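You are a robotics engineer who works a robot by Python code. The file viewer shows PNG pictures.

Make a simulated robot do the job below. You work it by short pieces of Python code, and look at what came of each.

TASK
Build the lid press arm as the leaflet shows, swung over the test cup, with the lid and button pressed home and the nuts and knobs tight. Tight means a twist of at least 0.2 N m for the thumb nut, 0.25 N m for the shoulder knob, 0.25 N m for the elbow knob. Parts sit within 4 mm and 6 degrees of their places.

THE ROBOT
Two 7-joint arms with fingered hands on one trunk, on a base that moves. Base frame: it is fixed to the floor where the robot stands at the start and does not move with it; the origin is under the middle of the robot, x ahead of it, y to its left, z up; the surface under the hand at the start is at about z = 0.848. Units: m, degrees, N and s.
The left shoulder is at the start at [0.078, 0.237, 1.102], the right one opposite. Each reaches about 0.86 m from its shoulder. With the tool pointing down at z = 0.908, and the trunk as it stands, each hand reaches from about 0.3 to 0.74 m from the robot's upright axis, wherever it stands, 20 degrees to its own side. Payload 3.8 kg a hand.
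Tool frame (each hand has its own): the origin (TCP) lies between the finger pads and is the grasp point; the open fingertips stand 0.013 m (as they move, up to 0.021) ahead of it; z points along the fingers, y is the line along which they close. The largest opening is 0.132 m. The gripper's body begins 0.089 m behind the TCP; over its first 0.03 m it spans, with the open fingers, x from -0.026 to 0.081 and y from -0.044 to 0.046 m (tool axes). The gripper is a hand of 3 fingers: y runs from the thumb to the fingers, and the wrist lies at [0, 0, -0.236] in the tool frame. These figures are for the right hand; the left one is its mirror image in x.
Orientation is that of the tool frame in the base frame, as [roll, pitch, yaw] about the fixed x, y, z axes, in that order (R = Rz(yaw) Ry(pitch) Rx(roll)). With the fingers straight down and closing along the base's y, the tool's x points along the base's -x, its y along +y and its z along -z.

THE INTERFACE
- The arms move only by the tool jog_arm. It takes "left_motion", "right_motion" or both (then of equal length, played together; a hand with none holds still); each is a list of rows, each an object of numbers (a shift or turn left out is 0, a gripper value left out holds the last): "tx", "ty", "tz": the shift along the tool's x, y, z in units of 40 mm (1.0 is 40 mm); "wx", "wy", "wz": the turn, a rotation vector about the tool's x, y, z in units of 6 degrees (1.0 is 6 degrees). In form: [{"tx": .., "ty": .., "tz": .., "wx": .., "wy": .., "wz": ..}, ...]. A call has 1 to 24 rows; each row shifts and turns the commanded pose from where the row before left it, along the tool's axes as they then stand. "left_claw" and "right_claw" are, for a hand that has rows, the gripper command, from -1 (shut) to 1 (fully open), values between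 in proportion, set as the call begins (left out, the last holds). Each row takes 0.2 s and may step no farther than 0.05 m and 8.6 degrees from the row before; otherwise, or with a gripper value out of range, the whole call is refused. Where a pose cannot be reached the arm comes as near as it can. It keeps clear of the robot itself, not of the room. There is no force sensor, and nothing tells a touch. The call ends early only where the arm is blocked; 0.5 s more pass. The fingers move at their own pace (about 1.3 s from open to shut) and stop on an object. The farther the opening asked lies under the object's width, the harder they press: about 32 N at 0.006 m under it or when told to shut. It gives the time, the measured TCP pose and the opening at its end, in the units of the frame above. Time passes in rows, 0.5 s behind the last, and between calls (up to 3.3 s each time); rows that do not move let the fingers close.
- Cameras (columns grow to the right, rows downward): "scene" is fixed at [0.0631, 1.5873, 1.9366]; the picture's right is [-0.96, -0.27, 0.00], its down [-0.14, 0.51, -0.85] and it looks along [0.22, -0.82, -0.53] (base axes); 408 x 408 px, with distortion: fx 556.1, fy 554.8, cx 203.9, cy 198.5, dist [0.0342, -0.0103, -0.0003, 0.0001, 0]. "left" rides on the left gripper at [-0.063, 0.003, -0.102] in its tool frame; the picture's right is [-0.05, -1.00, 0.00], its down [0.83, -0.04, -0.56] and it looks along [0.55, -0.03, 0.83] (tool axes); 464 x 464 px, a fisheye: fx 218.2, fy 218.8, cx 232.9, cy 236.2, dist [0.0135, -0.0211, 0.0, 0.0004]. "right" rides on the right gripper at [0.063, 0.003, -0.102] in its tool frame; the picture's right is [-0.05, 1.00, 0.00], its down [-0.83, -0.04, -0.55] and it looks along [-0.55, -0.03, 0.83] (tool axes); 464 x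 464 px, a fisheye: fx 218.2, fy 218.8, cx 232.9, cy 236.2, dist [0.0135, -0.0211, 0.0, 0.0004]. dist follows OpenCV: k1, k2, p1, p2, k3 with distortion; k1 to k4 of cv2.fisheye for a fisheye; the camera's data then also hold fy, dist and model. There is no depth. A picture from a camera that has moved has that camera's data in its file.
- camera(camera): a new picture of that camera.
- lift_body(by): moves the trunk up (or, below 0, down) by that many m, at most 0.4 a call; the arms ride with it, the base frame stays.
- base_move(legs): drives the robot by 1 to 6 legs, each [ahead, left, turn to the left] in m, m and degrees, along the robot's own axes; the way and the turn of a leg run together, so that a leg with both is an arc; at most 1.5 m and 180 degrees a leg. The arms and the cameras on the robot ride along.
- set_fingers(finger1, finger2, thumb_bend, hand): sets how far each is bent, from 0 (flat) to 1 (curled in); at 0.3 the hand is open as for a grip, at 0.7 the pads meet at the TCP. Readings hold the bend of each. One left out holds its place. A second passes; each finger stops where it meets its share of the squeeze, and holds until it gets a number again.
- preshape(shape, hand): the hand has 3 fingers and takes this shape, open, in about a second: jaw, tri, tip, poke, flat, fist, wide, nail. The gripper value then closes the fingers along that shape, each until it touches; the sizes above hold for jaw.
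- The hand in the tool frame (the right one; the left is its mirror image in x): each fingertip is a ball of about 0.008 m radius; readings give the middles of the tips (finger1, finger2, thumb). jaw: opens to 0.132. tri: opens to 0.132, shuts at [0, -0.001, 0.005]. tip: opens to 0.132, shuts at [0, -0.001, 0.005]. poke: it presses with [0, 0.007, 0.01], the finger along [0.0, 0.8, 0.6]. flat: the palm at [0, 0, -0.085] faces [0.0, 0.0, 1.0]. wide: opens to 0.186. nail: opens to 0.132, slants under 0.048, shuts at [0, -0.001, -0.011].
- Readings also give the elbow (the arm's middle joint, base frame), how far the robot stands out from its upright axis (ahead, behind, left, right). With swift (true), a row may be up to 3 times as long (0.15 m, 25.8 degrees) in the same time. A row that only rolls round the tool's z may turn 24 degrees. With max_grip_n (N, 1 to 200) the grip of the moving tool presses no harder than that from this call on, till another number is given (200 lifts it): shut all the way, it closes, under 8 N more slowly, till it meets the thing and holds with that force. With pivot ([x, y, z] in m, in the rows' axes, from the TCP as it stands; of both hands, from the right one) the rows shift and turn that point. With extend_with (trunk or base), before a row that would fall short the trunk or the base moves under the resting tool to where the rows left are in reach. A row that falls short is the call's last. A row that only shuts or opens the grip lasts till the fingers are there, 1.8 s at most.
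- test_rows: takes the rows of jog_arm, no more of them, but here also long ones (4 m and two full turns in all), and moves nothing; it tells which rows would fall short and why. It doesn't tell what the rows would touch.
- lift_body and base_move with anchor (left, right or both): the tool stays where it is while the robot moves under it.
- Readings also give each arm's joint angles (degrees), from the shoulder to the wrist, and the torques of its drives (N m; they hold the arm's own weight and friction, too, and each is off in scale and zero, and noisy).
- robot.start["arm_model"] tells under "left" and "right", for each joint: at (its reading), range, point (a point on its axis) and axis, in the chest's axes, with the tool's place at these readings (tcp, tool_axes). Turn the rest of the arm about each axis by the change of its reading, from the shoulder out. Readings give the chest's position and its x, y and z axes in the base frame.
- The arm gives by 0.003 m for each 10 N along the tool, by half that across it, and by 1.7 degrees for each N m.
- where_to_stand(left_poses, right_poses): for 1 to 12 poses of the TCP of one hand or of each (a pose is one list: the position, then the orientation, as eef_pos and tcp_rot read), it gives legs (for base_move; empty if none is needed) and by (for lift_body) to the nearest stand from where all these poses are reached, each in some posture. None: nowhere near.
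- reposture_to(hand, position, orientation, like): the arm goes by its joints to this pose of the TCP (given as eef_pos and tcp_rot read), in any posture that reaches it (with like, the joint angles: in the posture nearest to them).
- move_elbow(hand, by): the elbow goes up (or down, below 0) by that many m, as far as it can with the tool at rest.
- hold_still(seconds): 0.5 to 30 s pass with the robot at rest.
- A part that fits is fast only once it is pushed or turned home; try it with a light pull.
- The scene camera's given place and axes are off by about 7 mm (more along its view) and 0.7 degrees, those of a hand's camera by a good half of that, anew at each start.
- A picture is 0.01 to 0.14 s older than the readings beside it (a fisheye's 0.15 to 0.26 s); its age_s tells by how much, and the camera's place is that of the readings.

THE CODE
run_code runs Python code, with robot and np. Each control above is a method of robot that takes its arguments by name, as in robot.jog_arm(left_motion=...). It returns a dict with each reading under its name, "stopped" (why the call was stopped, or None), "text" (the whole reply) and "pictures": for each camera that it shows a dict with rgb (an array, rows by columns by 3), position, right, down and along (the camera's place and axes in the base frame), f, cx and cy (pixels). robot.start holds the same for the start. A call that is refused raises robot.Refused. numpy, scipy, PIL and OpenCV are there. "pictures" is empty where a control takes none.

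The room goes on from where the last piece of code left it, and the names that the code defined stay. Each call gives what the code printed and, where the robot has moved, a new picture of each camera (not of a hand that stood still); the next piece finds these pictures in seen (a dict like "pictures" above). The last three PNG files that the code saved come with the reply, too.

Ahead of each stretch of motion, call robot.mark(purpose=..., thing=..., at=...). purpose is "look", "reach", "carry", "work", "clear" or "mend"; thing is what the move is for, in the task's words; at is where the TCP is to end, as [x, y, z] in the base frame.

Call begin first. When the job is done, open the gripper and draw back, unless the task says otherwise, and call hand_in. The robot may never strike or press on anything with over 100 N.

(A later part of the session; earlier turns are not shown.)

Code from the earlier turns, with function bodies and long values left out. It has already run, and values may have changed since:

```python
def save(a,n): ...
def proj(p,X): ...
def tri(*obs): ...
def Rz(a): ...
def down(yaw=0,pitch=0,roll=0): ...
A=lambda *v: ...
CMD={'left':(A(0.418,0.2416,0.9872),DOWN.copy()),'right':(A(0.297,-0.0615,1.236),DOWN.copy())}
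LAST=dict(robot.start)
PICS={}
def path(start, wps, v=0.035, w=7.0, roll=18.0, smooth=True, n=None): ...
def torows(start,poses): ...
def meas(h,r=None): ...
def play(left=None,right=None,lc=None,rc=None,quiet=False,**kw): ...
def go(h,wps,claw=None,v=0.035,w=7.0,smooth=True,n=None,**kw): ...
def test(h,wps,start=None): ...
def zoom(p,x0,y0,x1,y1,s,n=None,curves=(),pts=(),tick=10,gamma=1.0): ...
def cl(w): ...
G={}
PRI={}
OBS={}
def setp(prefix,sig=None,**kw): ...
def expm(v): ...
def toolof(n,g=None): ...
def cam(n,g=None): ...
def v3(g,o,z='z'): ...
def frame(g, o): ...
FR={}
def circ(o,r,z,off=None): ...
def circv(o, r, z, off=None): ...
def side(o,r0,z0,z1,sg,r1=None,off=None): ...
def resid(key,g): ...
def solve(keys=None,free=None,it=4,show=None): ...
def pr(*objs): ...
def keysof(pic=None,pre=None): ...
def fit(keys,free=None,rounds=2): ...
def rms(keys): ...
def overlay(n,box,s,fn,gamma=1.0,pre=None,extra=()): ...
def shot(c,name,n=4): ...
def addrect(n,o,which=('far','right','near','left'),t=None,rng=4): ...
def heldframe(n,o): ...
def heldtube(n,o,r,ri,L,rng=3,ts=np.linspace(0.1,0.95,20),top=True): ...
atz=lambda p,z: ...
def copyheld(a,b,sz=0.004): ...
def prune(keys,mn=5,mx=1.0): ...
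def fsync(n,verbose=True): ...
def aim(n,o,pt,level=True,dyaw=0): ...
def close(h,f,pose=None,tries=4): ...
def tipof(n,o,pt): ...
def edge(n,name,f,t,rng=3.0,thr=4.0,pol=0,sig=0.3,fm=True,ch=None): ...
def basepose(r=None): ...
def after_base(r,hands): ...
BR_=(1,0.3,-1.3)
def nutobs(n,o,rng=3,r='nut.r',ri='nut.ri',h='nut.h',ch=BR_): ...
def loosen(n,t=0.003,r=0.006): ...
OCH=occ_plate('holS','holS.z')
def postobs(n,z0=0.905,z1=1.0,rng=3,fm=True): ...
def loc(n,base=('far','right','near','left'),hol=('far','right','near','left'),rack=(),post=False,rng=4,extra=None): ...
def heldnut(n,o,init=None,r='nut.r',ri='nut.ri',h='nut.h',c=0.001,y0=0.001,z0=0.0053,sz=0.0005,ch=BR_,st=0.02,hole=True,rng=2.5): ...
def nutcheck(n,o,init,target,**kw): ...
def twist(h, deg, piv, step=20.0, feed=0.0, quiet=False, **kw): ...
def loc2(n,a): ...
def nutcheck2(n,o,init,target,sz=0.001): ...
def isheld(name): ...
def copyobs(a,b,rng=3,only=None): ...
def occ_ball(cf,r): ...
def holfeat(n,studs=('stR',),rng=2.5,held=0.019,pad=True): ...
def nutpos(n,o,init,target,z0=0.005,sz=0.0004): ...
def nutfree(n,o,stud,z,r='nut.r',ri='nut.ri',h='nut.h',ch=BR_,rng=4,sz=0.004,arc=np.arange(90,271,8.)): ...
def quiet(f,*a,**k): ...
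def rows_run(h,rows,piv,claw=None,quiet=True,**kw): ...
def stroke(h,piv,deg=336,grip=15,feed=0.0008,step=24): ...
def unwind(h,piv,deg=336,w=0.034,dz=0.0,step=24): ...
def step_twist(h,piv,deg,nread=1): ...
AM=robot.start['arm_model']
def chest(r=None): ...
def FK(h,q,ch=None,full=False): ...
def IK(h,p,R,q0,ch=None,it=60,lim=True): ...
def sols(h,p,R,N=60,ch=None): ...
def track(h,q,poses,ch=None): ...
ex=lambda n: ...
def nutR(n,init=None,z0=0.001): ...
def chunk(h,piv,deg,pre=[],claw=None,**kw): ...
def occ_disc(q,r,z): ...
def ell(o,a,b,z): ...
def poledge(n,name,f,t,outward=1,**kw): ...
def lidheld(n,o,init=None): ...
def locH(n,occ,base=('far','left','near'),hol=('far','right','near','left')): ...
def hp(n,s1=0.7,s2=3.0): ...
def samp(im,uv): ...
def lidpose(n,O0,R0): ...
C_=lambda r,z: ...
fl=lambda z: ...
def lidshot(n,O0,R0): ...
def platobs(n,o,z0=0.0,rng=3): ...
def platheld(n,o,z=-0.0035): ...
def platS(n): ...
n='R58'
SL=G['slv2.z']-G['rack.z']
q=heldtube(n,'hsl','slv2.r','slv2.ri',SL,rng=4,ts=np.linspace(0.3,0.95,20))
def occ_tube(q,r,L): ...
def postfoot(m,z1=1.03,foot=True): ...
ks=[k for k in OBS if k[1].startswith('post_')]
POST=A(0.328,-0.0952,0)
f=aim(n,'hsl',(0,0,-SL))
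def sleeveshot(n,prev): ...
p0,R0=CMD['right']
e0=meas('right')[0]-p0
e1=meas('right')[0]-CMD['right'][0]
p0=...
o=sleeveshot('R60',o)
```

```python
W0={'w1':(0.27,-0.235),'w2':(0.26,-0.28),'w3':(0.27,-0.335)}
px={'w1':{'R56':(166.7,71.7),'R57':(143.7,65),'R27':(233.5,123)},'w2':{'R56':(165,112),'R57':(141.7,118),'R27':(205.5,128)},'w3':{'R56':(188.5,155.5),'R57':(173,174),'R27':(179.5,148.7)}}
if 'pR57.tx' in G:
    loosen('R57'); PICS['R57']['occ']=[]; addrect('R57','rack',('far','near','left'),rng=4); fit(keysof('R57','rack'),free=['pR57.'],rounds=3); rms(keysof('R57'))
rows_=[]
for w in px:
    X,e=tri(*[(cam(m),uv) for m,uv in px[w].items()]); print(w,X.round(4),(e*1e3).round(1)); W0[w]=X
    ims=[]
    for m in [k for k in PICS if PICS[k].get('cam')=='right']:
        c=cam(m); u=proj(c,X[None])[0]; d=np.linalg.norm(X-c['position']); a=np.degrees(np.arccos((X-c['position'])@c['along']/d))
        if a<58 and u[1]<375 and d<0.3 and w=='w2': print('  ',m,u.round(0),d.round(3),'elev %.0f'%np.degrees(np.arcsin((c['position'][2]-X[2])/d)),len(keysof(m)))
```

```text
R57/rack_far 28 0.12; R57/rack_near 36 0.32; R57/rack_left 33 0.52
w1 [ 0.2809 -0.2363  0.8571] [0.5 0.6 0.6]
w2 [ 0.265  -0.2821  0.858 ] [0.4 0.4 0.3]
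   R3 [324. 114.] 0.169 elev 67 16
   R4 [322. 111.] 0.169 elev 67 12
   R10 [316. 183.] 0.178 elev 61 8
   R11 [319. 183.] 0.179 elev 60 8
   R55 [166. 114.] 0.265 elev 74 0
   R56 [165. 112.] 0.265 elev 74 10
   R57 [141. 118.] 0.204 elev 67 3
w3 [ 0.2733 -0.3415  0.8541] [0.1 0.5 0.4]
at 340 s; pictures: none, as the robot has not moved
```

```python
def tiltframe(o): FR[o]=lambda g:(v3(g,o),expm([g[o+'.rx'],g[o+'.ry'],0]))
WP=['R3','R10','R56','R57','R27']
for w in W0:
    X=W0[w]; setp(w,x=(X[0],0.004),y=(X[1],0.004),z=(X[2],0.004),rx=(0,0.5),ry=(0,0.5),r=(0.016,0.002),ri=(0.008,0.002),h=(0.003,0.001)); tiltframe(w)
def wobs(m,w,rng=3):
    oc=PICS[m].get('occ',[]); PICS[m]['occ']=[]
    edge(m,w+'_t',circv(w,w+'.r',-0.0002),np.arange(100,261,10.),rng=rng,ch=BR_)
    edge(m,w+'_b',circv(w,w+'.r',lambda g:-g[w+'.h']),np.arange(-70,71,10.),rng=rng,ch=BR_)
    edge(m,w+'_h',circv(w,w+'.ri',0),np.arange(-70,71,14.),rng=rng*0.8,ch=BR_)
    PICS[m]['occ']=oc
G['w1.rx']=-0.3; G['w3.ry']=0.25
ims=[]
for w in W0:
    for m in WP:
        u=proj(cam(m),v3(G,w)[None])[0]; ims.append(zoom(PICS[m],u[0]-26,u[1]-26,int(u[0]-26)+52,int(u[1]-26)+52,4,tick=0,gamma=0.8))
save(np.vstack([np.hstack(ims[i*5:i*5+5]) for i in range(3)]),'b.png')
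for w in W0:
    for m in WP: wobs(m,w)
    ks=[k for k in OBS if k[1].startswith(w+'_')]; fit(ks,free=[w+'.'],rounds=4); pr(w); print(np.round([np.sqrt(np.mean(resid(k,G)**2)) if len(OBS[k]['t']) else -1 for k in ks],2))
ims=[]
for w in W0:
    for m in WP:
        u=proj(cam(m),v3(G,w)[None])[0].astype(int); ims.append(overlay(m,(u[0]-26,u[1]-26,u[0]+26,u[1]+26),4,None,pre=w+'_',gamma=0.8))
save(np.vstack([np.hstack(ims[i*5:i*5+5]) for i in range(3)]),'a.png')
```

```text
w1 x=281.3(0.1) y=-235.4(0.1) z=857.1(0.4) rx=-24.9(11.2) ry=285.9(8.3) r=15.5(0.1) ri=8.1(0.1) h=2.1(0.6)
[ 1.61  0.52  0.58 -1.   -1.   -1.    0.52  0.37  0.23  0.77  0.58  0.59  0.6   0.4   0.49]
w2 x=264.8(0.1) y=-281.6(0.0) z=858.8(0.3) rx=8.1(11.1) ry=37.5(7.8) r=15.9(0.1) ri=7.8(0.1) h=0.3(0.5)
[0.19 0.21 0.15 0.15 0.17 0.21 0.2  0.16 0.47 0.18 0.26 0.32 0.14 0.13 0.23]
w3 x=274.0(0.1) y=-341.5(0.0) z=856.2(0.2) rx=105.1(2.3) ry=392.1(8.8) r=16.3(0.1) ri=8.7(0.1) h=2.1(0.4)
[0.37 0.28 0.22 0.38 0.13 0.16 0.25 0.2  0.32 0.34 0.28 0.43 0.45 0.37 0.29]
at 340 s; pictures: b.png, a.png
```

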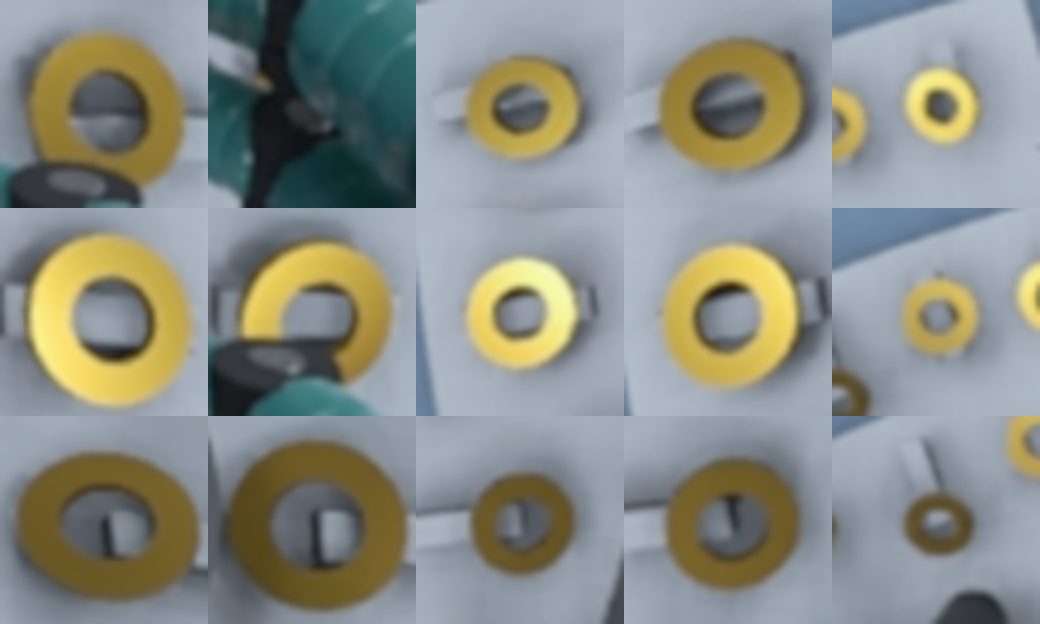

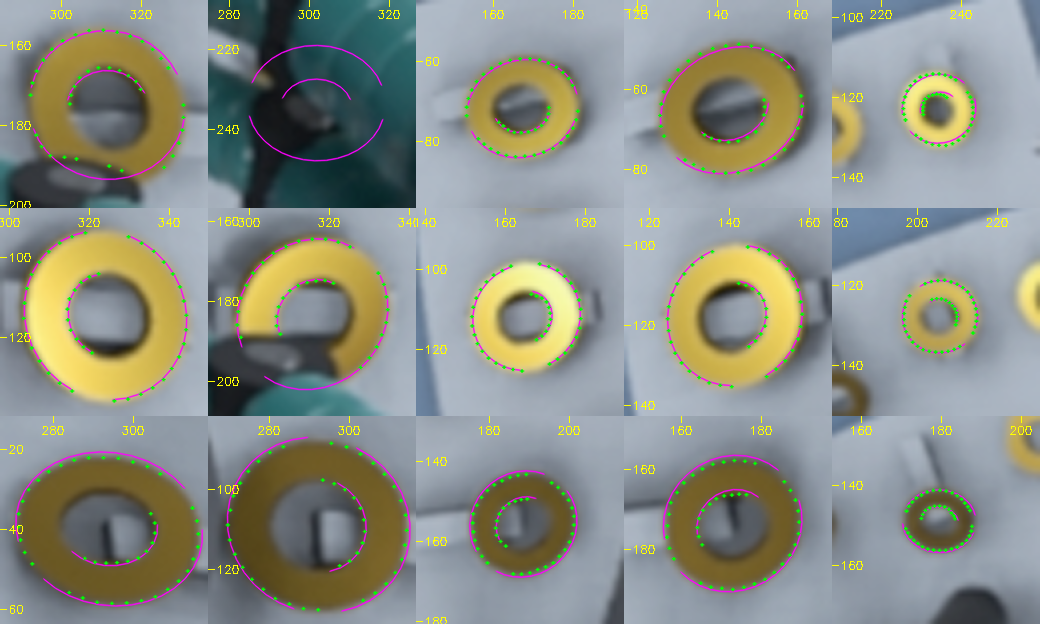

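```python
p0,R0=CMD['right']; Rg=down(8.6); pw=v3(G,'w1',0.9)
wps=[(p0+A(0,0,0.085),R0,0.025),(A(0.325,-0.15,1.09),down(-80)),(A(0.30,-0.225,1.02),down(-30)),(atz(pw,0.94),down(2)),(pw,Rg,0.02)]
PR=[(p0,R0)]*2+path((p0,R0),wps,v=0.04,w=8.3)
r=robot.test_rows(right_motion=torows(CMD['right'],PR[-24:])); print(len(PR),r['text'])
test('right',wps+[(atz(pw,0.861),Rg)])
tr=track('right',LAST['right_joint angles'],PR+[(atz(pw,0.861),Rg)]); print(tr[-1])
```

```text
21 right hand would fall short: row 19, 20, 21 (row 19: joint 4, 6 at its end (1 is at the shoulder); short by 0.019 m and 5.0 degrees; another posture of the arm reaches the last pose; with extend_with the robot looks for a place from which the rows are in reach)
right fingertips at the last pose, as now bent (base frame): [[0.265, -0.221, 0.893], [0.288, -0.217, 0.893], [0.282, -0.256, 0.894]]
right hand would fall short: row 4, 5, 6 (row 4: joint 4, 6 at its end (1 is at the shoulder); short by 0.008 m and 3.0 degrees; another posture of the arm reaches the last pose; with extend_with the robot looks for a place from which the rows are in reach)
right fingertips at the last pose, as now bent (base frame): [[0.264, -0.221, 0.854], [0.288, -0.217, 0.854], [0.282, -0.256, 0.855]]
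(array([  45.6629,   65.9491,  -10.6866,  144.    ,   86.0741, -115.    ,  -30.4565]), np.float64(0.009771501788908702))
at 340 s; pictures: scene
```

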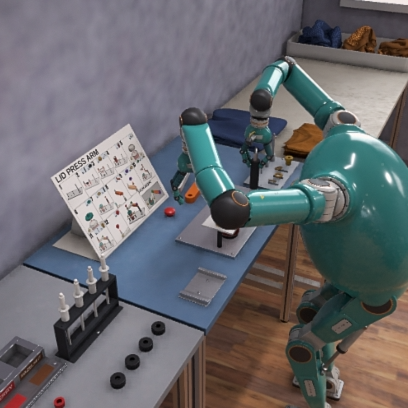

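```python
import warnings; warnings.filterwarnings('ignore')
def margin(h,q):
    rg=np.array(AM[h]['range']); return np.minimum(q-rg[:,0],rg[:,1]-q)[:6].min()
def chest_at(x,y,hd_,dz=0):
    b0,h0=basepose(); c,C=chest(); Q=Rz(hd_-h0); return A(x,y,0)+Q@(c-b0)+A(0,0,dz),Q@C
def best(h,p,R,ch=None,N=14):
    S=[q for q in sols(h,p,R,N,ch) if q[1]<107]; 
    if not S: return None
    return max(S,key=lambda q:margin(h,q))
print(chest()[0],FK('right',LAST['right_joint angles'],None,True)[2][1])
for nm,p in (('w1',A(0.281,-0.235,0.861)),('w2',A(0.265,-0.282,0.861)),('w3',A(0.274,-0.3415,0.86))):
    S=sols('right',p,down(8),40); S.sort(key=lambda q:(q[5]>0,q[0])); print(nm)
    for q in S[::2]: print('  ',q.round(0),FK('right',q,None,True)[2][3].round(2))
```

```text
[0.0341 0.0428 1.1025] [ 0.0597 -0.1935  1.1169]
w1
   [-66. 123.  84. 141.  91. -72. -31.] [ 0.14 -0.48  1.19]
   [-64. 123.  82. 141.  92. -71. -31.] [ 0.14 -0.48  1.19]
   [-61. 123.  79. 141.  92. -70. -31.] [ 0.15 -0.48  1.2 ]
   [-66. 123.  84. 141. -89.  72. 149.] [ 0.14 -0.48  1.19]
   [ -3. 147.  14. 143. -71.  37. 142.] [ 0.16 -0.38  1.33]
w2
   [-66. 112.  81. 142.  91. -71. -41.] [ 0.09 -0.5   1.19]
   [-65. 112.  80. 142.  91. -71. -41.] [ 0.09 -0.5   1.19]
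   [-63. 112.  77. 142.  92. -71. -41.] [ 0.09 -0.5   1.19]
   [ -6. 114.  22. 144.  96. -67. -41.] [ 0.09 -0.5   1.21]
   [-66. 112.  81. 142. -89.  71. 139.] [ 0.09 -0.5   1.19]
w3
   [-66. 105.  78. 135.  93. -70. -56.] [ 0.05 -0.51  1.19]
   [-59. 104.  72. 135.  93. -71. -56.] [ 0.05 -0.51  1.19]
   [-26. 102.  42. 136.  94. -77. -55.] [ 0.04 -0.52  1.16]
   [  11.   79.   19.  138.   87. -103.  -55.] [ 0.04 -0.52  1.03]
   [  16.   72.   19.  139.   85. -111.  -55.] [ 0.05 -0.51  0.99]
   [  95.  -14.   85.  142.  -81. -115.  154.] [ 0.33 -0.07  0.98]
   [ 102.  -15.   91.  142.  -83. -108.  153.] [ 0.34 -0.06  1.01]
   [121. -11. 111. 142. -86. -89. 151.] [ 0.35 -0.05  1.1 ]
   [ 161.   24.  147.  140. -102.  -32.  156.] [ 0.29 -0.18  1.34]
   [-66. 105.  78. 135. -87.  70. 124.] [ 0.05 -0.51  1.19]
   [ 95. -14.  84. 142.  99. 115. -26.] [ 0.33 -0.07  0.97]
   [ 96. -14.  85. 142.  99. 114. -26.] [ 0.33 -0.07  0.98]
   [146.   4. 134. 141.  88.  59. -29.] [ 0.34 -0.09  1.25]
   [ 155.  121. -142.  140.  -93.   79.  124.] [ 0.04 -0.51  1.16]
at 340 s; pictures: none, as the robot has not moved
```

```python
p0,R0=CMD['right']; b,hd=basepose()
back=Rz(hd)@A(-0.055,0,0)
wps=[(p0+A(0,0,0.085),R0,0.025),(A(0.333,-0.15,1.095),down(-75)),(A(0.336,-0.21,1.05),down(-35)),(atz(pw,0.98)-back,Rg)]
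PR=[(p0,R0)]*2+path((p0,R0),wps,v=0.04,w=8.3)
r=robot.test_rows(right_motion=torows(CMD['right'],PR)); print(len(PR),r['text'])
if 'short' not in r['text']:
    robot.mark(purpose='reach',thing='washer',at=[0.281,-0.235,0.861])
    r=play(right=PR,rc=cl(0.044))
    r=robot.base_move(legs=[[-0.055,0,0]]); after_base(r,['left','right']); print(r['stopped'],r['robot x, y, heading'])
    test('right',[(pw,Rg),(atz(pw,0.861),Rg)])
    shot('right','R61'); zoom(PICS['R61'],0,0,464,464,2,'r.png',tick=20)
```

```text
20 every row is in reach
right fingertips at the last pose, as now bent (base frame): [[0.32, -0.225, 0.972], [0.343, -0.221, 0.972], [0.337, -0.261, 0.973]]
right t=345.5 pos [ 0.333  -0.2399  0.9773] err mm [-3.1  0.2 -2.7] rot err [-0.2  0.3  0.3] w 0.0447 q [106.2, 94.2, -60.2, 134.0, 111.7, -93.2, -36.6] tau [7.47, 4.61, 5.39, -1.61, 0.06, -0.06, -0.01]
left t=346.8 pos [0.3817 0.2964 1.0795] err mm [-5.5  3.3 -0.5] rot err [ 0.3 -0.1 -0.3] w 0.0596 q [116.7, 89.0, -58.3, 112.4, -63.9, 108.8, -93.6] tau [10.59, 2.72, 4.42, -1.73, -0.12, -0.2, 0.03]
right t=346.8 pos [ 0.2774 -0.2347  0.9787] err mm [-5.9  2.3 -1.3] rot err [-0.2  0.2  0. ] w 0.0447 q [106.2, 94.2, -60.2, 134.0, 111.8, -93.3, -36.4] tau [7.58, 4.12, 5.23, -1.75, -0.03, 0.0, -0.02]
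None [-0.0531, 0.0481, -4.9]
every row is in reach
right fingertips at the last pose, as now bent (base frame): [[0.26, -0.207, 0.853], [0.284, -0.204, 0.853], [0.281, -0.265, 0.854]]
at 347 s; pictures: scene, right, left, r.png
```

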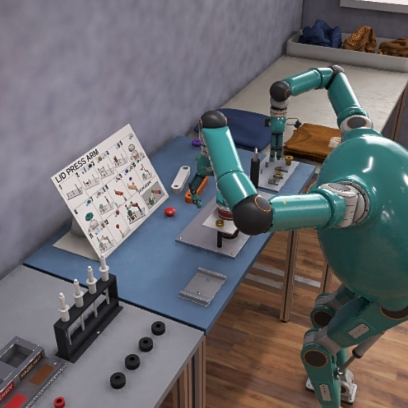

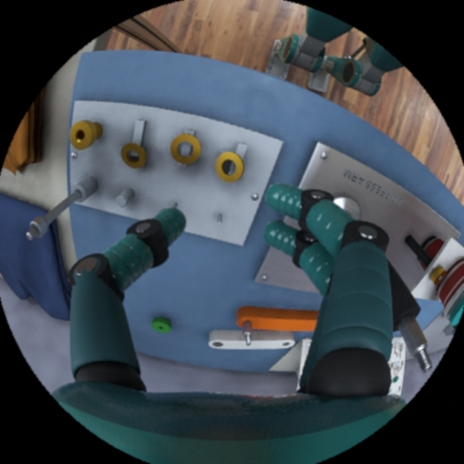

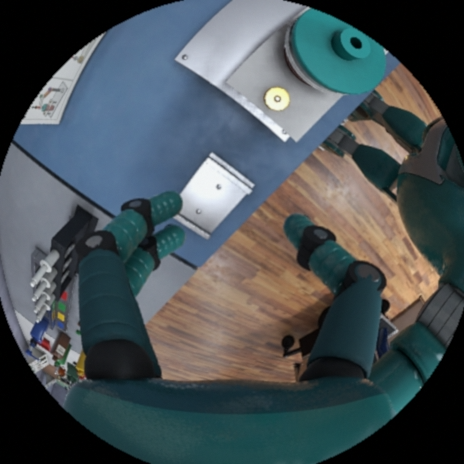

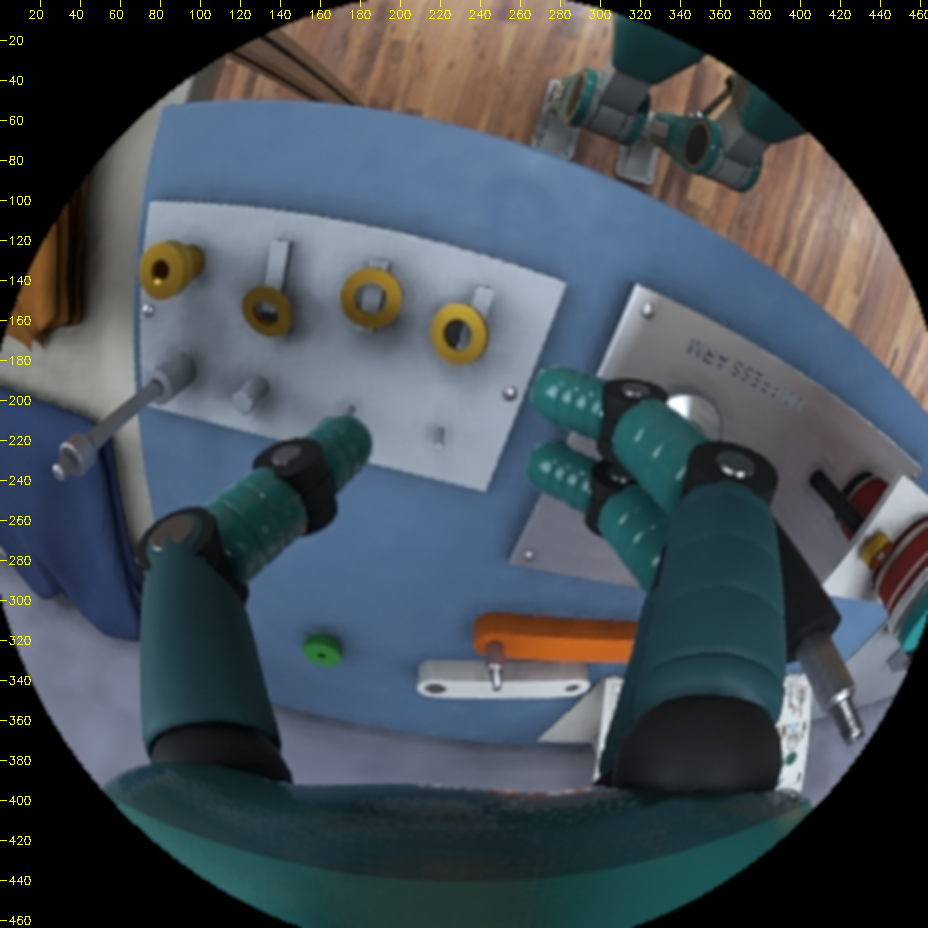

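```python
n='R61'; loosen(n); PICS[n]['occ']=[]
addrect(n,'rack',rng=5); addrect(n,'base',('right','near'),rng=5)
ks=keysof(n); fit(ks,free=['p'+n+'.'],rounds=3); prune(ks); solve(keysof(n),free=['p'+n+'.']); rms(keysof(n)); pr('p'+n)
for w in W0:
    PRI[w+'.r']=(0.016,0.0003); PRI[w+'.h']=(0.0025,0.0003)
    wobs(n,w,rng=3.5)
for k in (('R3','w1_t'),('R10','w1_t'),('R10','w1_b'),('R10','w1_h')): OBS.pop(k,None)
for w in W0:
    ks=[k for k in OBS if k[1].startswith(w+'_')]
    if w=='w1':
        for rx,ry in ((0.3,0),(0,0.3),(0.2,0.2)):
            G['w1.rx']=rx; G['w1.ry']=ry; fit(ks,free=[w+'.'],rounds=4); pr(w); print(np.sqrt(np.mean(np.concatenate([resid(k,G) for k in ks])**2)))
    else: fit(ks,free=[w+'.'],rounds=4); pr(w)
overlay(n,(115,110,260,195),7,'a.png',pre='w')
c=cam(n); zoom(PICS[n],370,250,464,385,7,'b.png',gamma=0.7,curves=[proj(c,circ('post',r_,z_)(G,None,np.arange(0,361,10.))) for r_,z_ in ((0.0158,1.009),(0.0078,1.037),(0.005,1.058))])
zoom(PICS[n],200,295,330,360,7,'c.png')
```

```text
R61/rack_far 33 0.98; R61/rack_right 35 1.89; R61/rack_near 40 0.19; R61/rack_left 34 0.11; R61/base_right 21 0.10; R61/base_near 40 0.34
pR61 tx=0.5(0.2) ty=-1.8(0.2) tz=-1.3(0.2) rx=-0.1(1.2) ry=0.4(1.2) rz=-1.5(0.4)
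w1 x=280.9(0.0) y=-236.4(0.1) z=858.4(0.2) rx=476.1(13.4) ry=-79.4(12.4) r=15.7(0.1) ri=8.3(0.1) h=2.4(0.3)
0.26366202526550414
w1 x=281.2(0.1) y=-235.8(0.1) z=858.0(0.2) rx=136.4(2.5) ry=48.3(2.3) r=13.3(0.2) ri=6.7(0.1) h=2.3(0.2)
2.400740352579391
w1 x=281.0(0.0) y=-236.2(0.1) z=857.9(0.2) rx=315.6(9.4) ry=-104.7(12.1) r=15.6(0.1) ri=8.0(0.1) h=2.1(0.3)
0.4070817268840234
w2 x=264.6(0.0) y=-281.5(0.0) z=859.0(0.1) rx=-5.3(10.4) ry=29.0(7.8) r=15.8(0.0) ri=8.0(0.1) h=1.9(0.2)
w3 x=273.7(0.1) y=-341.4(0.0) z=855.9(0.1) rx=92.5(6.6) ry=331.9(9.5) r=15.4(0.0) ri=8.2(0.1) h=2.6(0.2)
at 347 s; pictures: a.png, b.png, c.png
```

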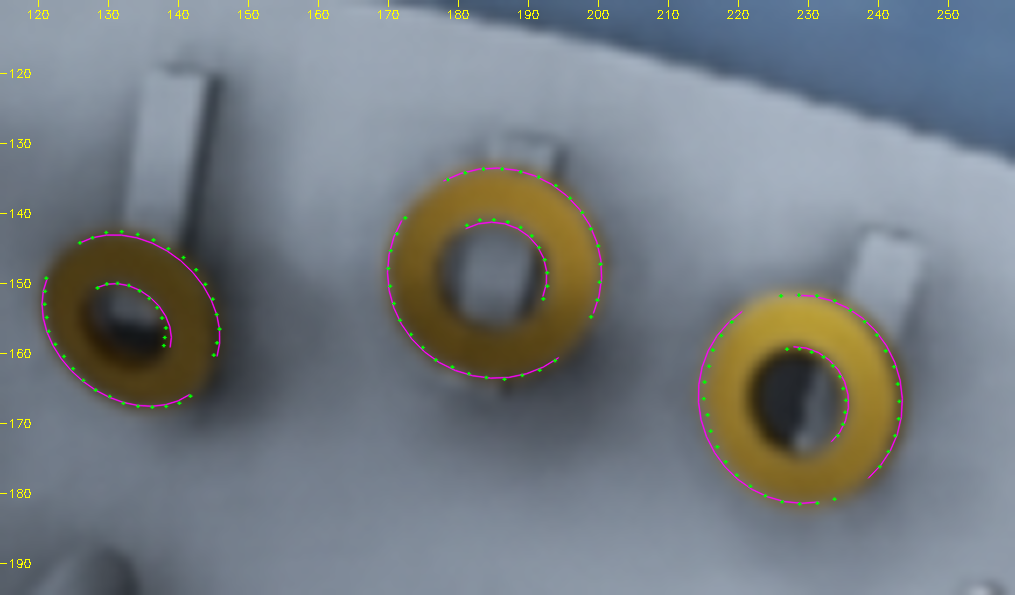

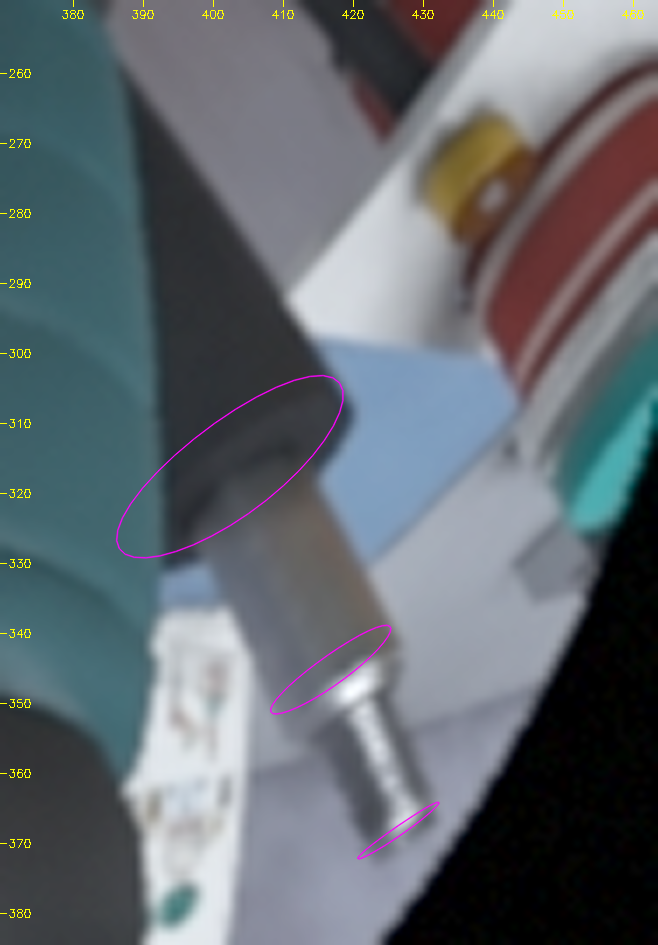

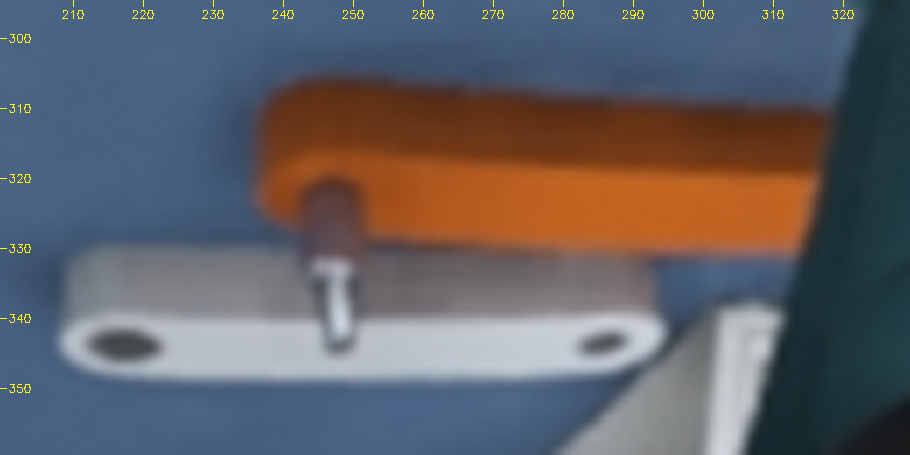

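```python
fsync('R61'); Rg=down(-11.4); pw=v3(G,'w2',0.8623)-Rg@A(0,-0.0005,0)
robot.mark(purpose='reach',thing='washer',at=[float(x) for x in pw])
r=go('right',[(atz(pw,0.92),down(-8)),(atz(pw,0.876),Rg,0.02)],v=0.03,claw=cl(0.041))
def rackshot(n,ws,which=('far','right','near','left')):
    shot('right',n); loosen(n); PICS[n]['occ']=[]
    addrect(n,'rack',which,rng=4,t=np.linspace(0.01,0.99,50))
    for w in ws: wobs(n,w,rng=4)
    ks=keysof(n); fit(ks,free=['p'+n+'.'],rounds=3); prune(ks); solve(keysof(n),free=['p'+n+'.']); rms(keysof(n)); pr('p'+n)
    p,T_=toolof(n); O,M=frame(G,ws[0]); print('tcp',p.round(4),ws[0],'mid in tool',(T_.T@(O-M[:,2]*0.0012-p)*1e3).round(1),'normal',(T_.T@M[:,2]).round(3))
    overlay(n,(80,90,380,290),3.4,'a.png')
rackshot('R62',['w2','w1','w3'])
```

```text
sync R61 true-cmd [-4.54  1.45 -2.42] [-0.33  0.05 -0.04]
right t=348.8 pos [ 0.2646 -0.2819  0.875 ] err mm [-0.1 -0.9 -1. ] rot err [-0.3  0.5  0. ] w 0.0404 q [90.5, 101.9, -67.8, 138.5, 96.5, -78.2, -23.9] tau [6.26, 6.64, 5.33, -0.45, 0.02, -0.01, -0.06]
pruned ('R62', 'w1_t') 0
pruned ('R62', 'w1_b') 1
pruned ('R62', 'w1_h') 0
pruned ('R62', 'w3_t') 0
pruned ('R62', 'w3_b') 1
pruned ('R62', 'w3_h') 0
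R62/rack_far 38 0.51; R62/rack_right 24 1.56; R62/rack_near 50 0.37; R62/rack_left 21 0.26; R62/w2_t 17 0.31; R62/w2_b 15 0.38; R62/w2_h 11 0.58
pR62 tx=-0.2(0.1) ty=-3.0(0.1) tz=-0.3(0.1) rx=-3.6(0.6) ry=2.5(0.8) rz=-0.3(0.8)
tcp [ 0.264  -0.2815  0.8754] w2 mid in tool [-0.6  0.3 17.6] normal [-0.023  0.    -1.   ]
at 349 s; pictures: scene, right, a.png
```

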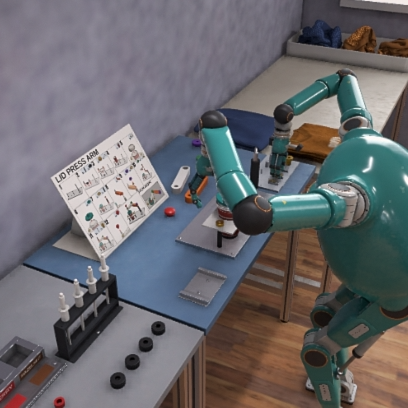

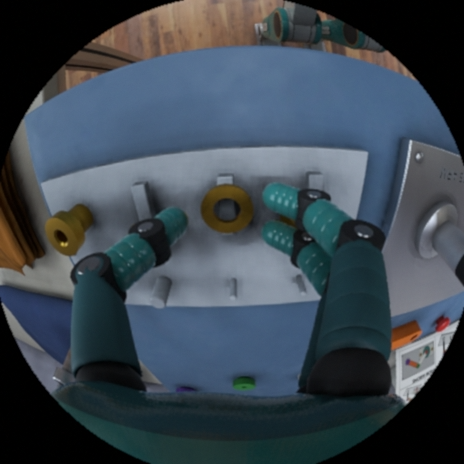

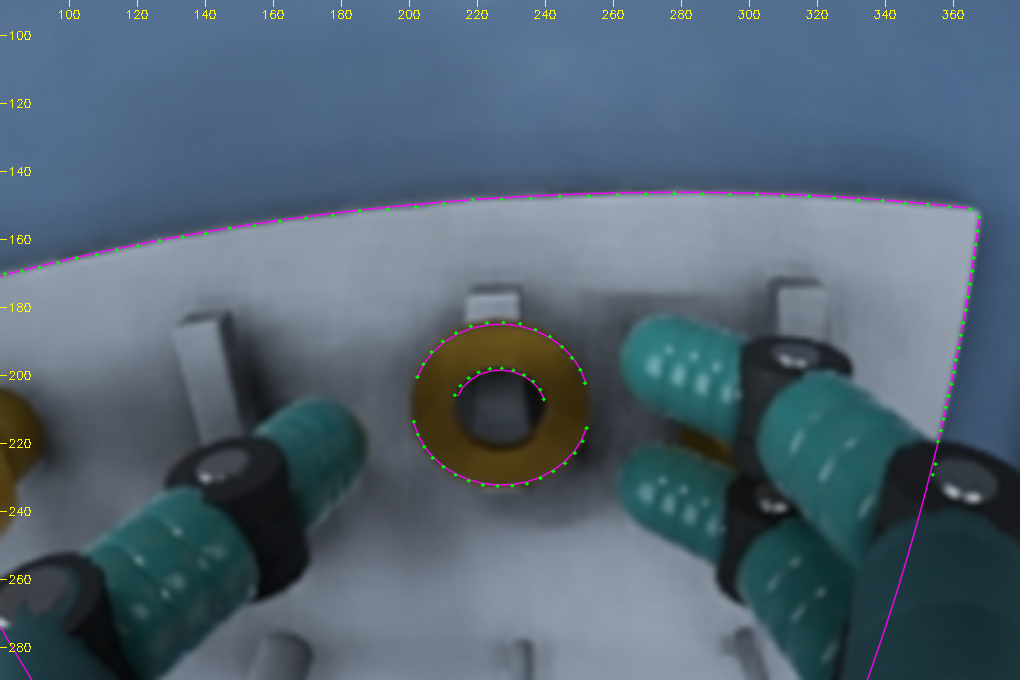

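```python
fsync('R62'); p0,R0=CMD['right']
r=go('right',[(p0+R0@A(-0.0006,0.0004,0.0132),R0)],v=0.006,smooth=False)
r=close('right',7)
p0,R0=CMD['right']
robot.mark(purpose='carry',thing='washer',at=[0.328,-0.095,1.017])
r=go('right',[(p0+A(0,0,0.03),R0)],v=0.012,smooth=False)
def washheld(n,o,init=None):
    setp(o,x=0,y=0,z=(0.0035,0.003),rx=(0,0.15),ry=(0,0.15),r=(0.0158,0.00005),ri=(0.0081,0.0003),h=(0.0023,0.0001))
    if init: setp(o,x=G[init+'.x'],y=G[init+'.y'],z=(G[init+'.z'],0.003),rx=(G[init+'.rx'],0.15),ry=(G[init+'.ry'],0.15))
    q=heldframe(n,o)
    edge(n,o+'_t',circv(q,o+'.r',-0.0002),np.arange(135,226,7.),rng=4,ch=BR_,fm=False)
    edge(n,o+'_b',circv(q,o+'.r',lambda g:-g[o+'.h']),np.arange(-45,46,7.),rng=4,ch=BR_,fm=False)
    edge(n,o+'_h',circv(q,o+'.ri',0),np.arange(-80,81,10.),rng=3,ch=BR_,fm=False)
    edge(n,o+'_g',circv(q,o+'.ri',lambda g:-g[o+'.h']),np.arange(110,251,10.),rng=3,ch=BR_,fm=False)
    fit(keysof(n,o+'_'),free=[o+'.'],rounds=4); rms(keysof(n,o+'_')); pr(o); return q
n='R63'; shot('right',n); q=washheld(n,'hw'); overlay(n,(180,170,280,260),9,'a.png',pre='hw'); print(LAST['right_fingertips'],LAST['right_width'])
```

```text
sync R62 true-cmd [-0.72 -0.53 -0.62] [-0.55  0.38  0.01]
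right t=350.2 pos [ 0.2641 -0.2821  0.8631] err mm [-0.6 -0.8  0.9] rot err [-0.3  0.3  0.1] w 0.0404 q [88.8, 101.2, -68.6, 138.5, 94.2, -76.7, -23.4] tau [6.48, 6.56, 5.31, -0.55, 0.04, -0.07, -0.04]
right t=352.3 pos [ 0.264  -0.2821  0.8631] err mm [-0.7 -0.8  0.9] rot err [-0.3  0.3  0.1] w 0.0237 q [88.9, 101.2, -68.6, 138.6, 94.2, -76.8, -23.4] tau [6.46, 6.11, 5.28, -0.55, 0.05, -0.09, -0.02]
tips [[0.0119, 0.0189, 0.0045], [-0.0116, 0.0196, 0.005], [0.0, -0.0212, 0.0043]]
right t=353.9 pos [ 0.2648 -0.2806  0.8922] err mm [0.1 0.7 0. ] rot err [-0.3  0.3  0.1] w 0.0237 q [91.7, 102.7, -65.6, 138.3, 99.3, -80.2, -24.6] tau [6.01, 5.44, 5.33, -0.94, 0.0, -0.03, -0.01]
R63/hw_t 13 0.15; R63/hw_b 13 1.08; R63/hw_h 17 0.15; R63/hw_g 15 0.26
hw x=-0.2(0.4) y=0.4(0.1) z=2.3(0.7) rx=0.9(9.9) ry=18.2(14.3) r=15.8(0.0) ri=8.3(0.1) h=2.3(0.1)
[[0.0119, 0.0189, 0.0045], [-0.0116, 0.0196, 0.005], [0.0, -0.0212, 0.0043]] 0.0237
at 354 s; pictures: scene, right, a.png
```

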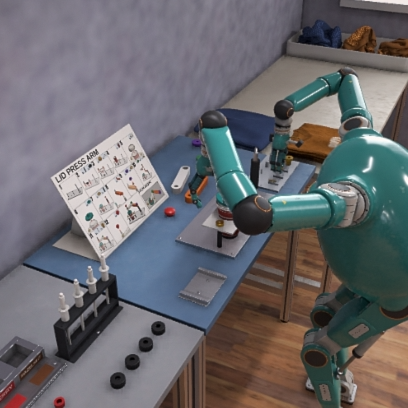

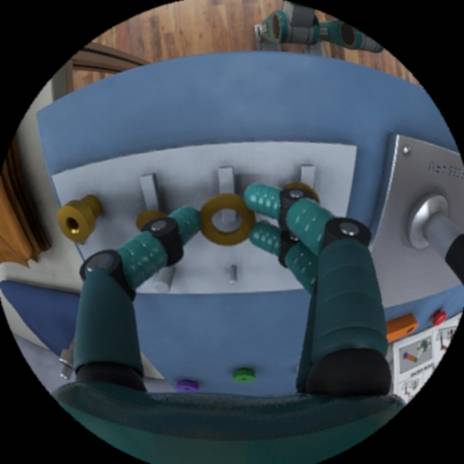

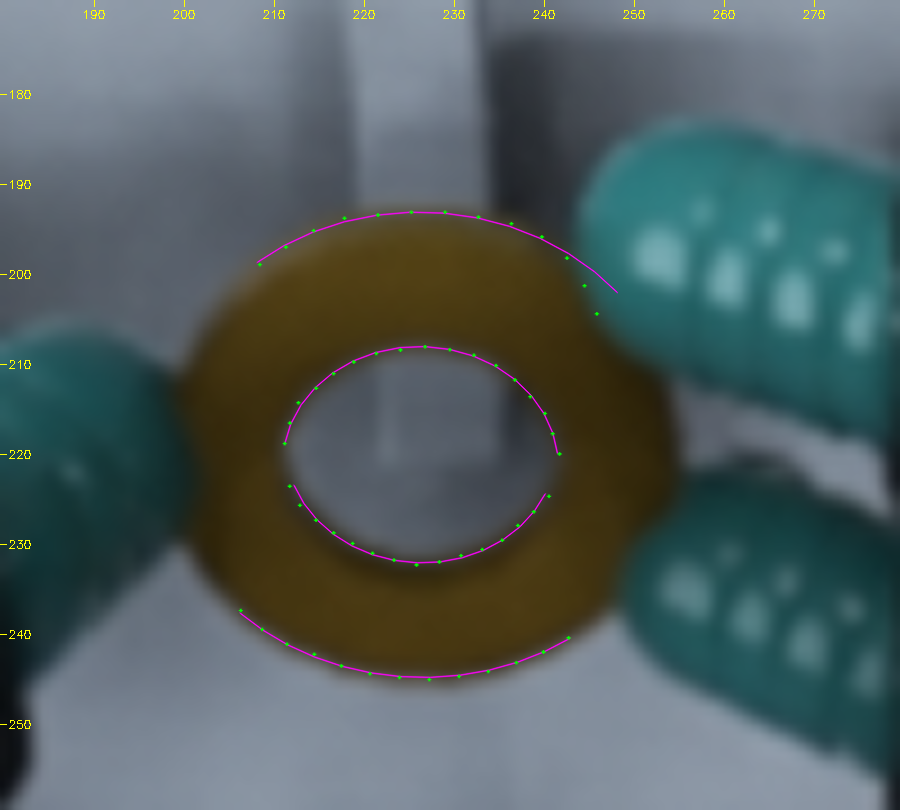

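```python
Rh=down(-60)
r=go('right',[(A(0.285,-0.25,1.0),down(-25)),(A(0.31,-0.17,1.085),down(-43)),(A(0.325,-0.11,1.09),down(-56),0.03),(atz(POST,1.072),Rh,0.015)],v=0.04)
def postshot(n,o,prev,z1=1.005):
    shot('right',n); q=washheld(n,o,prev)
    quiet(locH,n,[occ_tube('post@',0.019,0.2),occ_disc(q,0.02,0)],base=('far','right','near'),hol=('right','near','far'))
    X,ax=tipof(n,o,(0,0,-0.0023)); print('washer',X.round(4),((X-POST)*1e3).round(1),'tilt',np.degrees(ax[:2]).round(1),'true-cmd',((toolof(n)[0]-CMD['right'][0])*1e3).round(1))
    c=cam(n); overlay(n,(175,120,285,260),6.5,'a.png',pre=o,gamma=0.8,extra=[circ('post',r_,z_)(G,None,np.arange(0,361,10.)) for r_,z_ in ((0.0158,1.009),(0.005,1.058))])
FR['post@']=lambda g:(v3(g,'post',1.009),np.eye(3))
postshot('R64','hw64','hw')
```

```text
right t=357.0 pos [ 0.3283 -0.0935  1.0694] err mm [ 0.3  1.7 -2.6] rot err [-0.1  0.2  0.1] w 0.0237 q [126.6, 63.8, -64.5, 113.6, 117.7, -101.9, 48.1] tau [11.5, 3.76, 5.97, -2.04, -0.01, -0.01, -0.08]
R64/hw64_t 13 0.26; R64/hw64_b 13 1.28; R64/hw64_h 17 0.20; R64/hw64_g 15 0.34
hw64 x=-0.6(0.4) y=0.3(0.1) z=2.2(0.8) rx=-2.0(10.3) ry=13.8(14.8) r=15.8(0.0) ri=8.3(0.1) h=2.4(0.1)
washer [ 0.3323 -0.0949  1.0672] [   4.3    0.3 1067.2] tilt [ 0.8 -0.5] true-cmd [ 3.8  0.7 -0.3]
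at 358 s; pictures: scene, right, a.png
```

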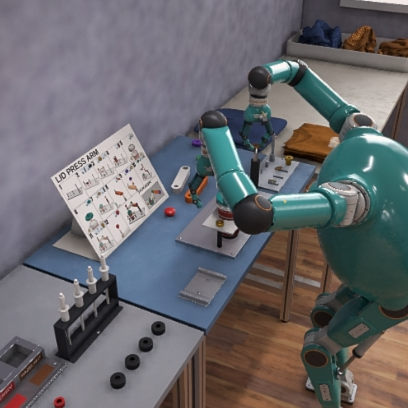

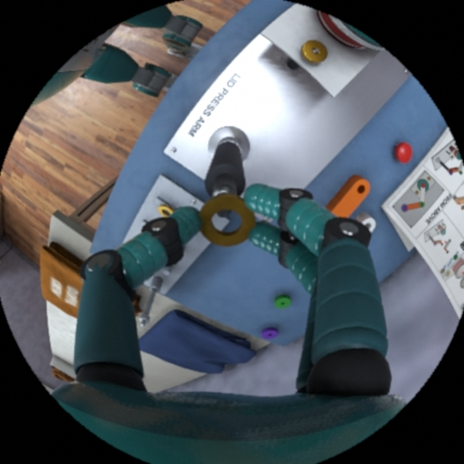

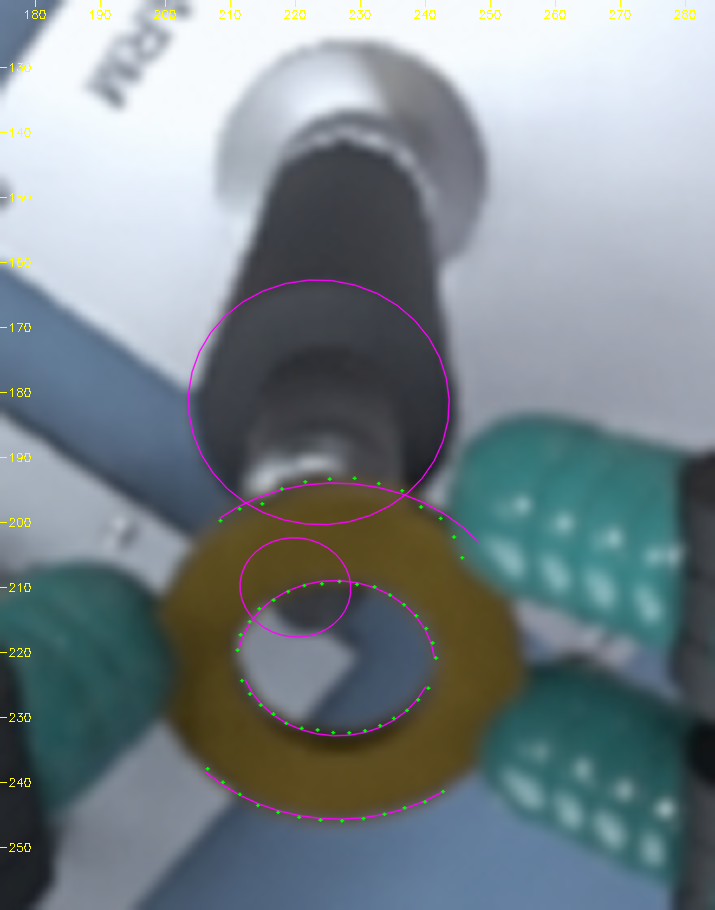

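```python
def postlocal(n,tip=True,o='postL'):
    for k in keysof(n,o+'_'): del OBS[k]
    setp(o,x=(POST[0],0.003),y=(POST[1],0.003)); oc=PICS[n].get('occ',[]); PICS[n]['occ']=[x for x in oc if x is not OCH][1:]
    for sg in (1,-1): edge(n,o+'_s%d'%sg,side(o,0.0158,0.93,1.007,sg),np.linspace(0,1,25),rng=3.5,fm=True)
    edge(n,o+'_b',circv(o,0.0158,0.8978),np.arange(-60,61,10.),rng=1.5,fm=False,pol=0,sig=0.6)
    PICS[n]['occ']=[]
    if tip: edge(n,o+'_t',circv(o,0.0047,1.0578),np.arange(135,226,10.),rng=3,fm=False,sig=0.4)
    fit(keysof(n,o+'_'),free=[o+'.'],rounds=3); PICS[n]['occ']=oc; rms(keysof(n,o+'_')); pr(o); return v3(G,o,0.0)
PLc=postlocal('R64'); overlay('R64',(175,120,285,260),6.5,'a.png',pre='postL',gamma=0.7)
```

```text
R64/postL_s1 25 0.10; R64/postL_s-1 25 0.20; R64/postL_b 13 0.70; R64/postL_t 9 0.92
postL x=328.9(0.1) y=-95.0(0.1)
at 358 s; pictures: a.png
```

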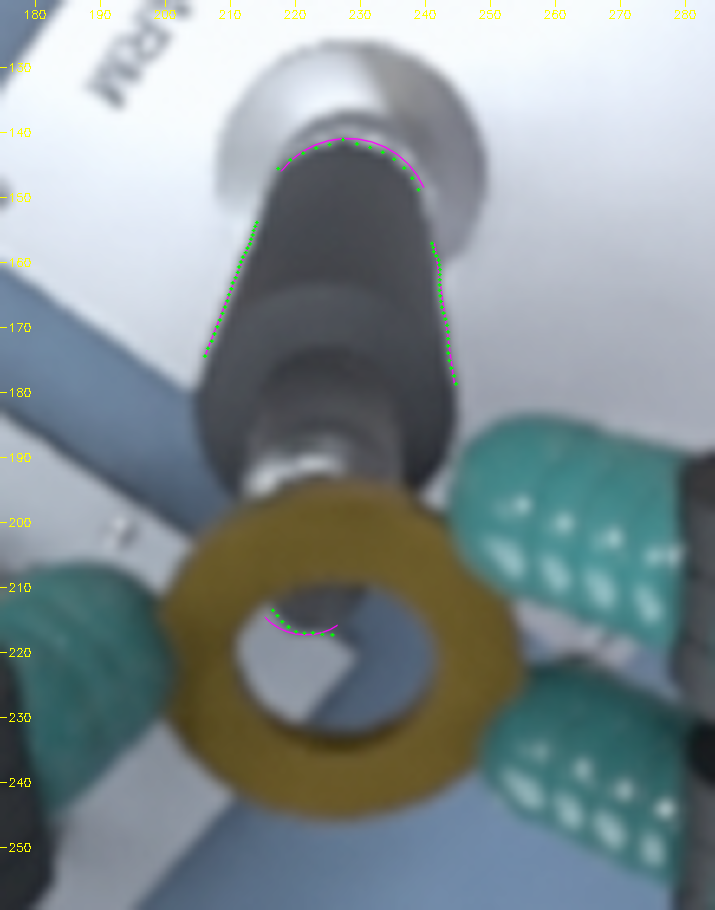

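```python
fsync('R64'); PLc=PLc+A(0.0002,0.0001,0); f=aim('R64','hw64',(0,0,-0.0023),level=False)
r=go('right',[f(atz(PLc,1.061))+(0.004,),f(atz(PLc,1.045))+(0.006,)],smooth=False)
postshot('R65','hw65','hw64'); PL2=postlocal('R65',tip=False)
zoom(PICS['R65'],180,170,280,270,9,'b.png',gamma=0.7)
```

```text
sync R64 true-cmd [ 3.8   0.67 -0.33] [-0.2   0.54  0.17]
right t=359.0 pos [ 0.3255 -0.0947  1.0484] err mm [-3.  -0.2 -1.1] rot err [-0.1  0.2  0.2] w 0.0237 q [124.4, 64.2, -65.0, 116.6, 115.8, -99.7, 49.1] tau [11.74, 3.95, 5.97, -2.23, 0.05, -0.07, -0.07]
R65/hw65_t 13 0.21; R65/hw65_b 13 0.96; R65/hw65_h 17 0.36; R65/hw65_g 9 1.36
hw65 x=-1.0(0.4) y=0.3(0.1) z=2.9(0.8) rx=-26.9(11.5) ry=-16.2(15.7) r=15.8(0.0) ri=8.5(0.1) h=2.3(0.1)
washer [ 0.3292 -0.095   1.0449] [   1.2    0.2 1044.9] tilt [-1.2  0.3] true-cmd [-0.2  0.3  0.7]
R65/postL_s1 25 0.16; R65/postL_s-1 19 0.17; R65/postL_b 13 0.62
postL x=328.9(0.1) y=-95.2(0.2)
at 359 s; pictures: scene, right, a.png, b.png
```

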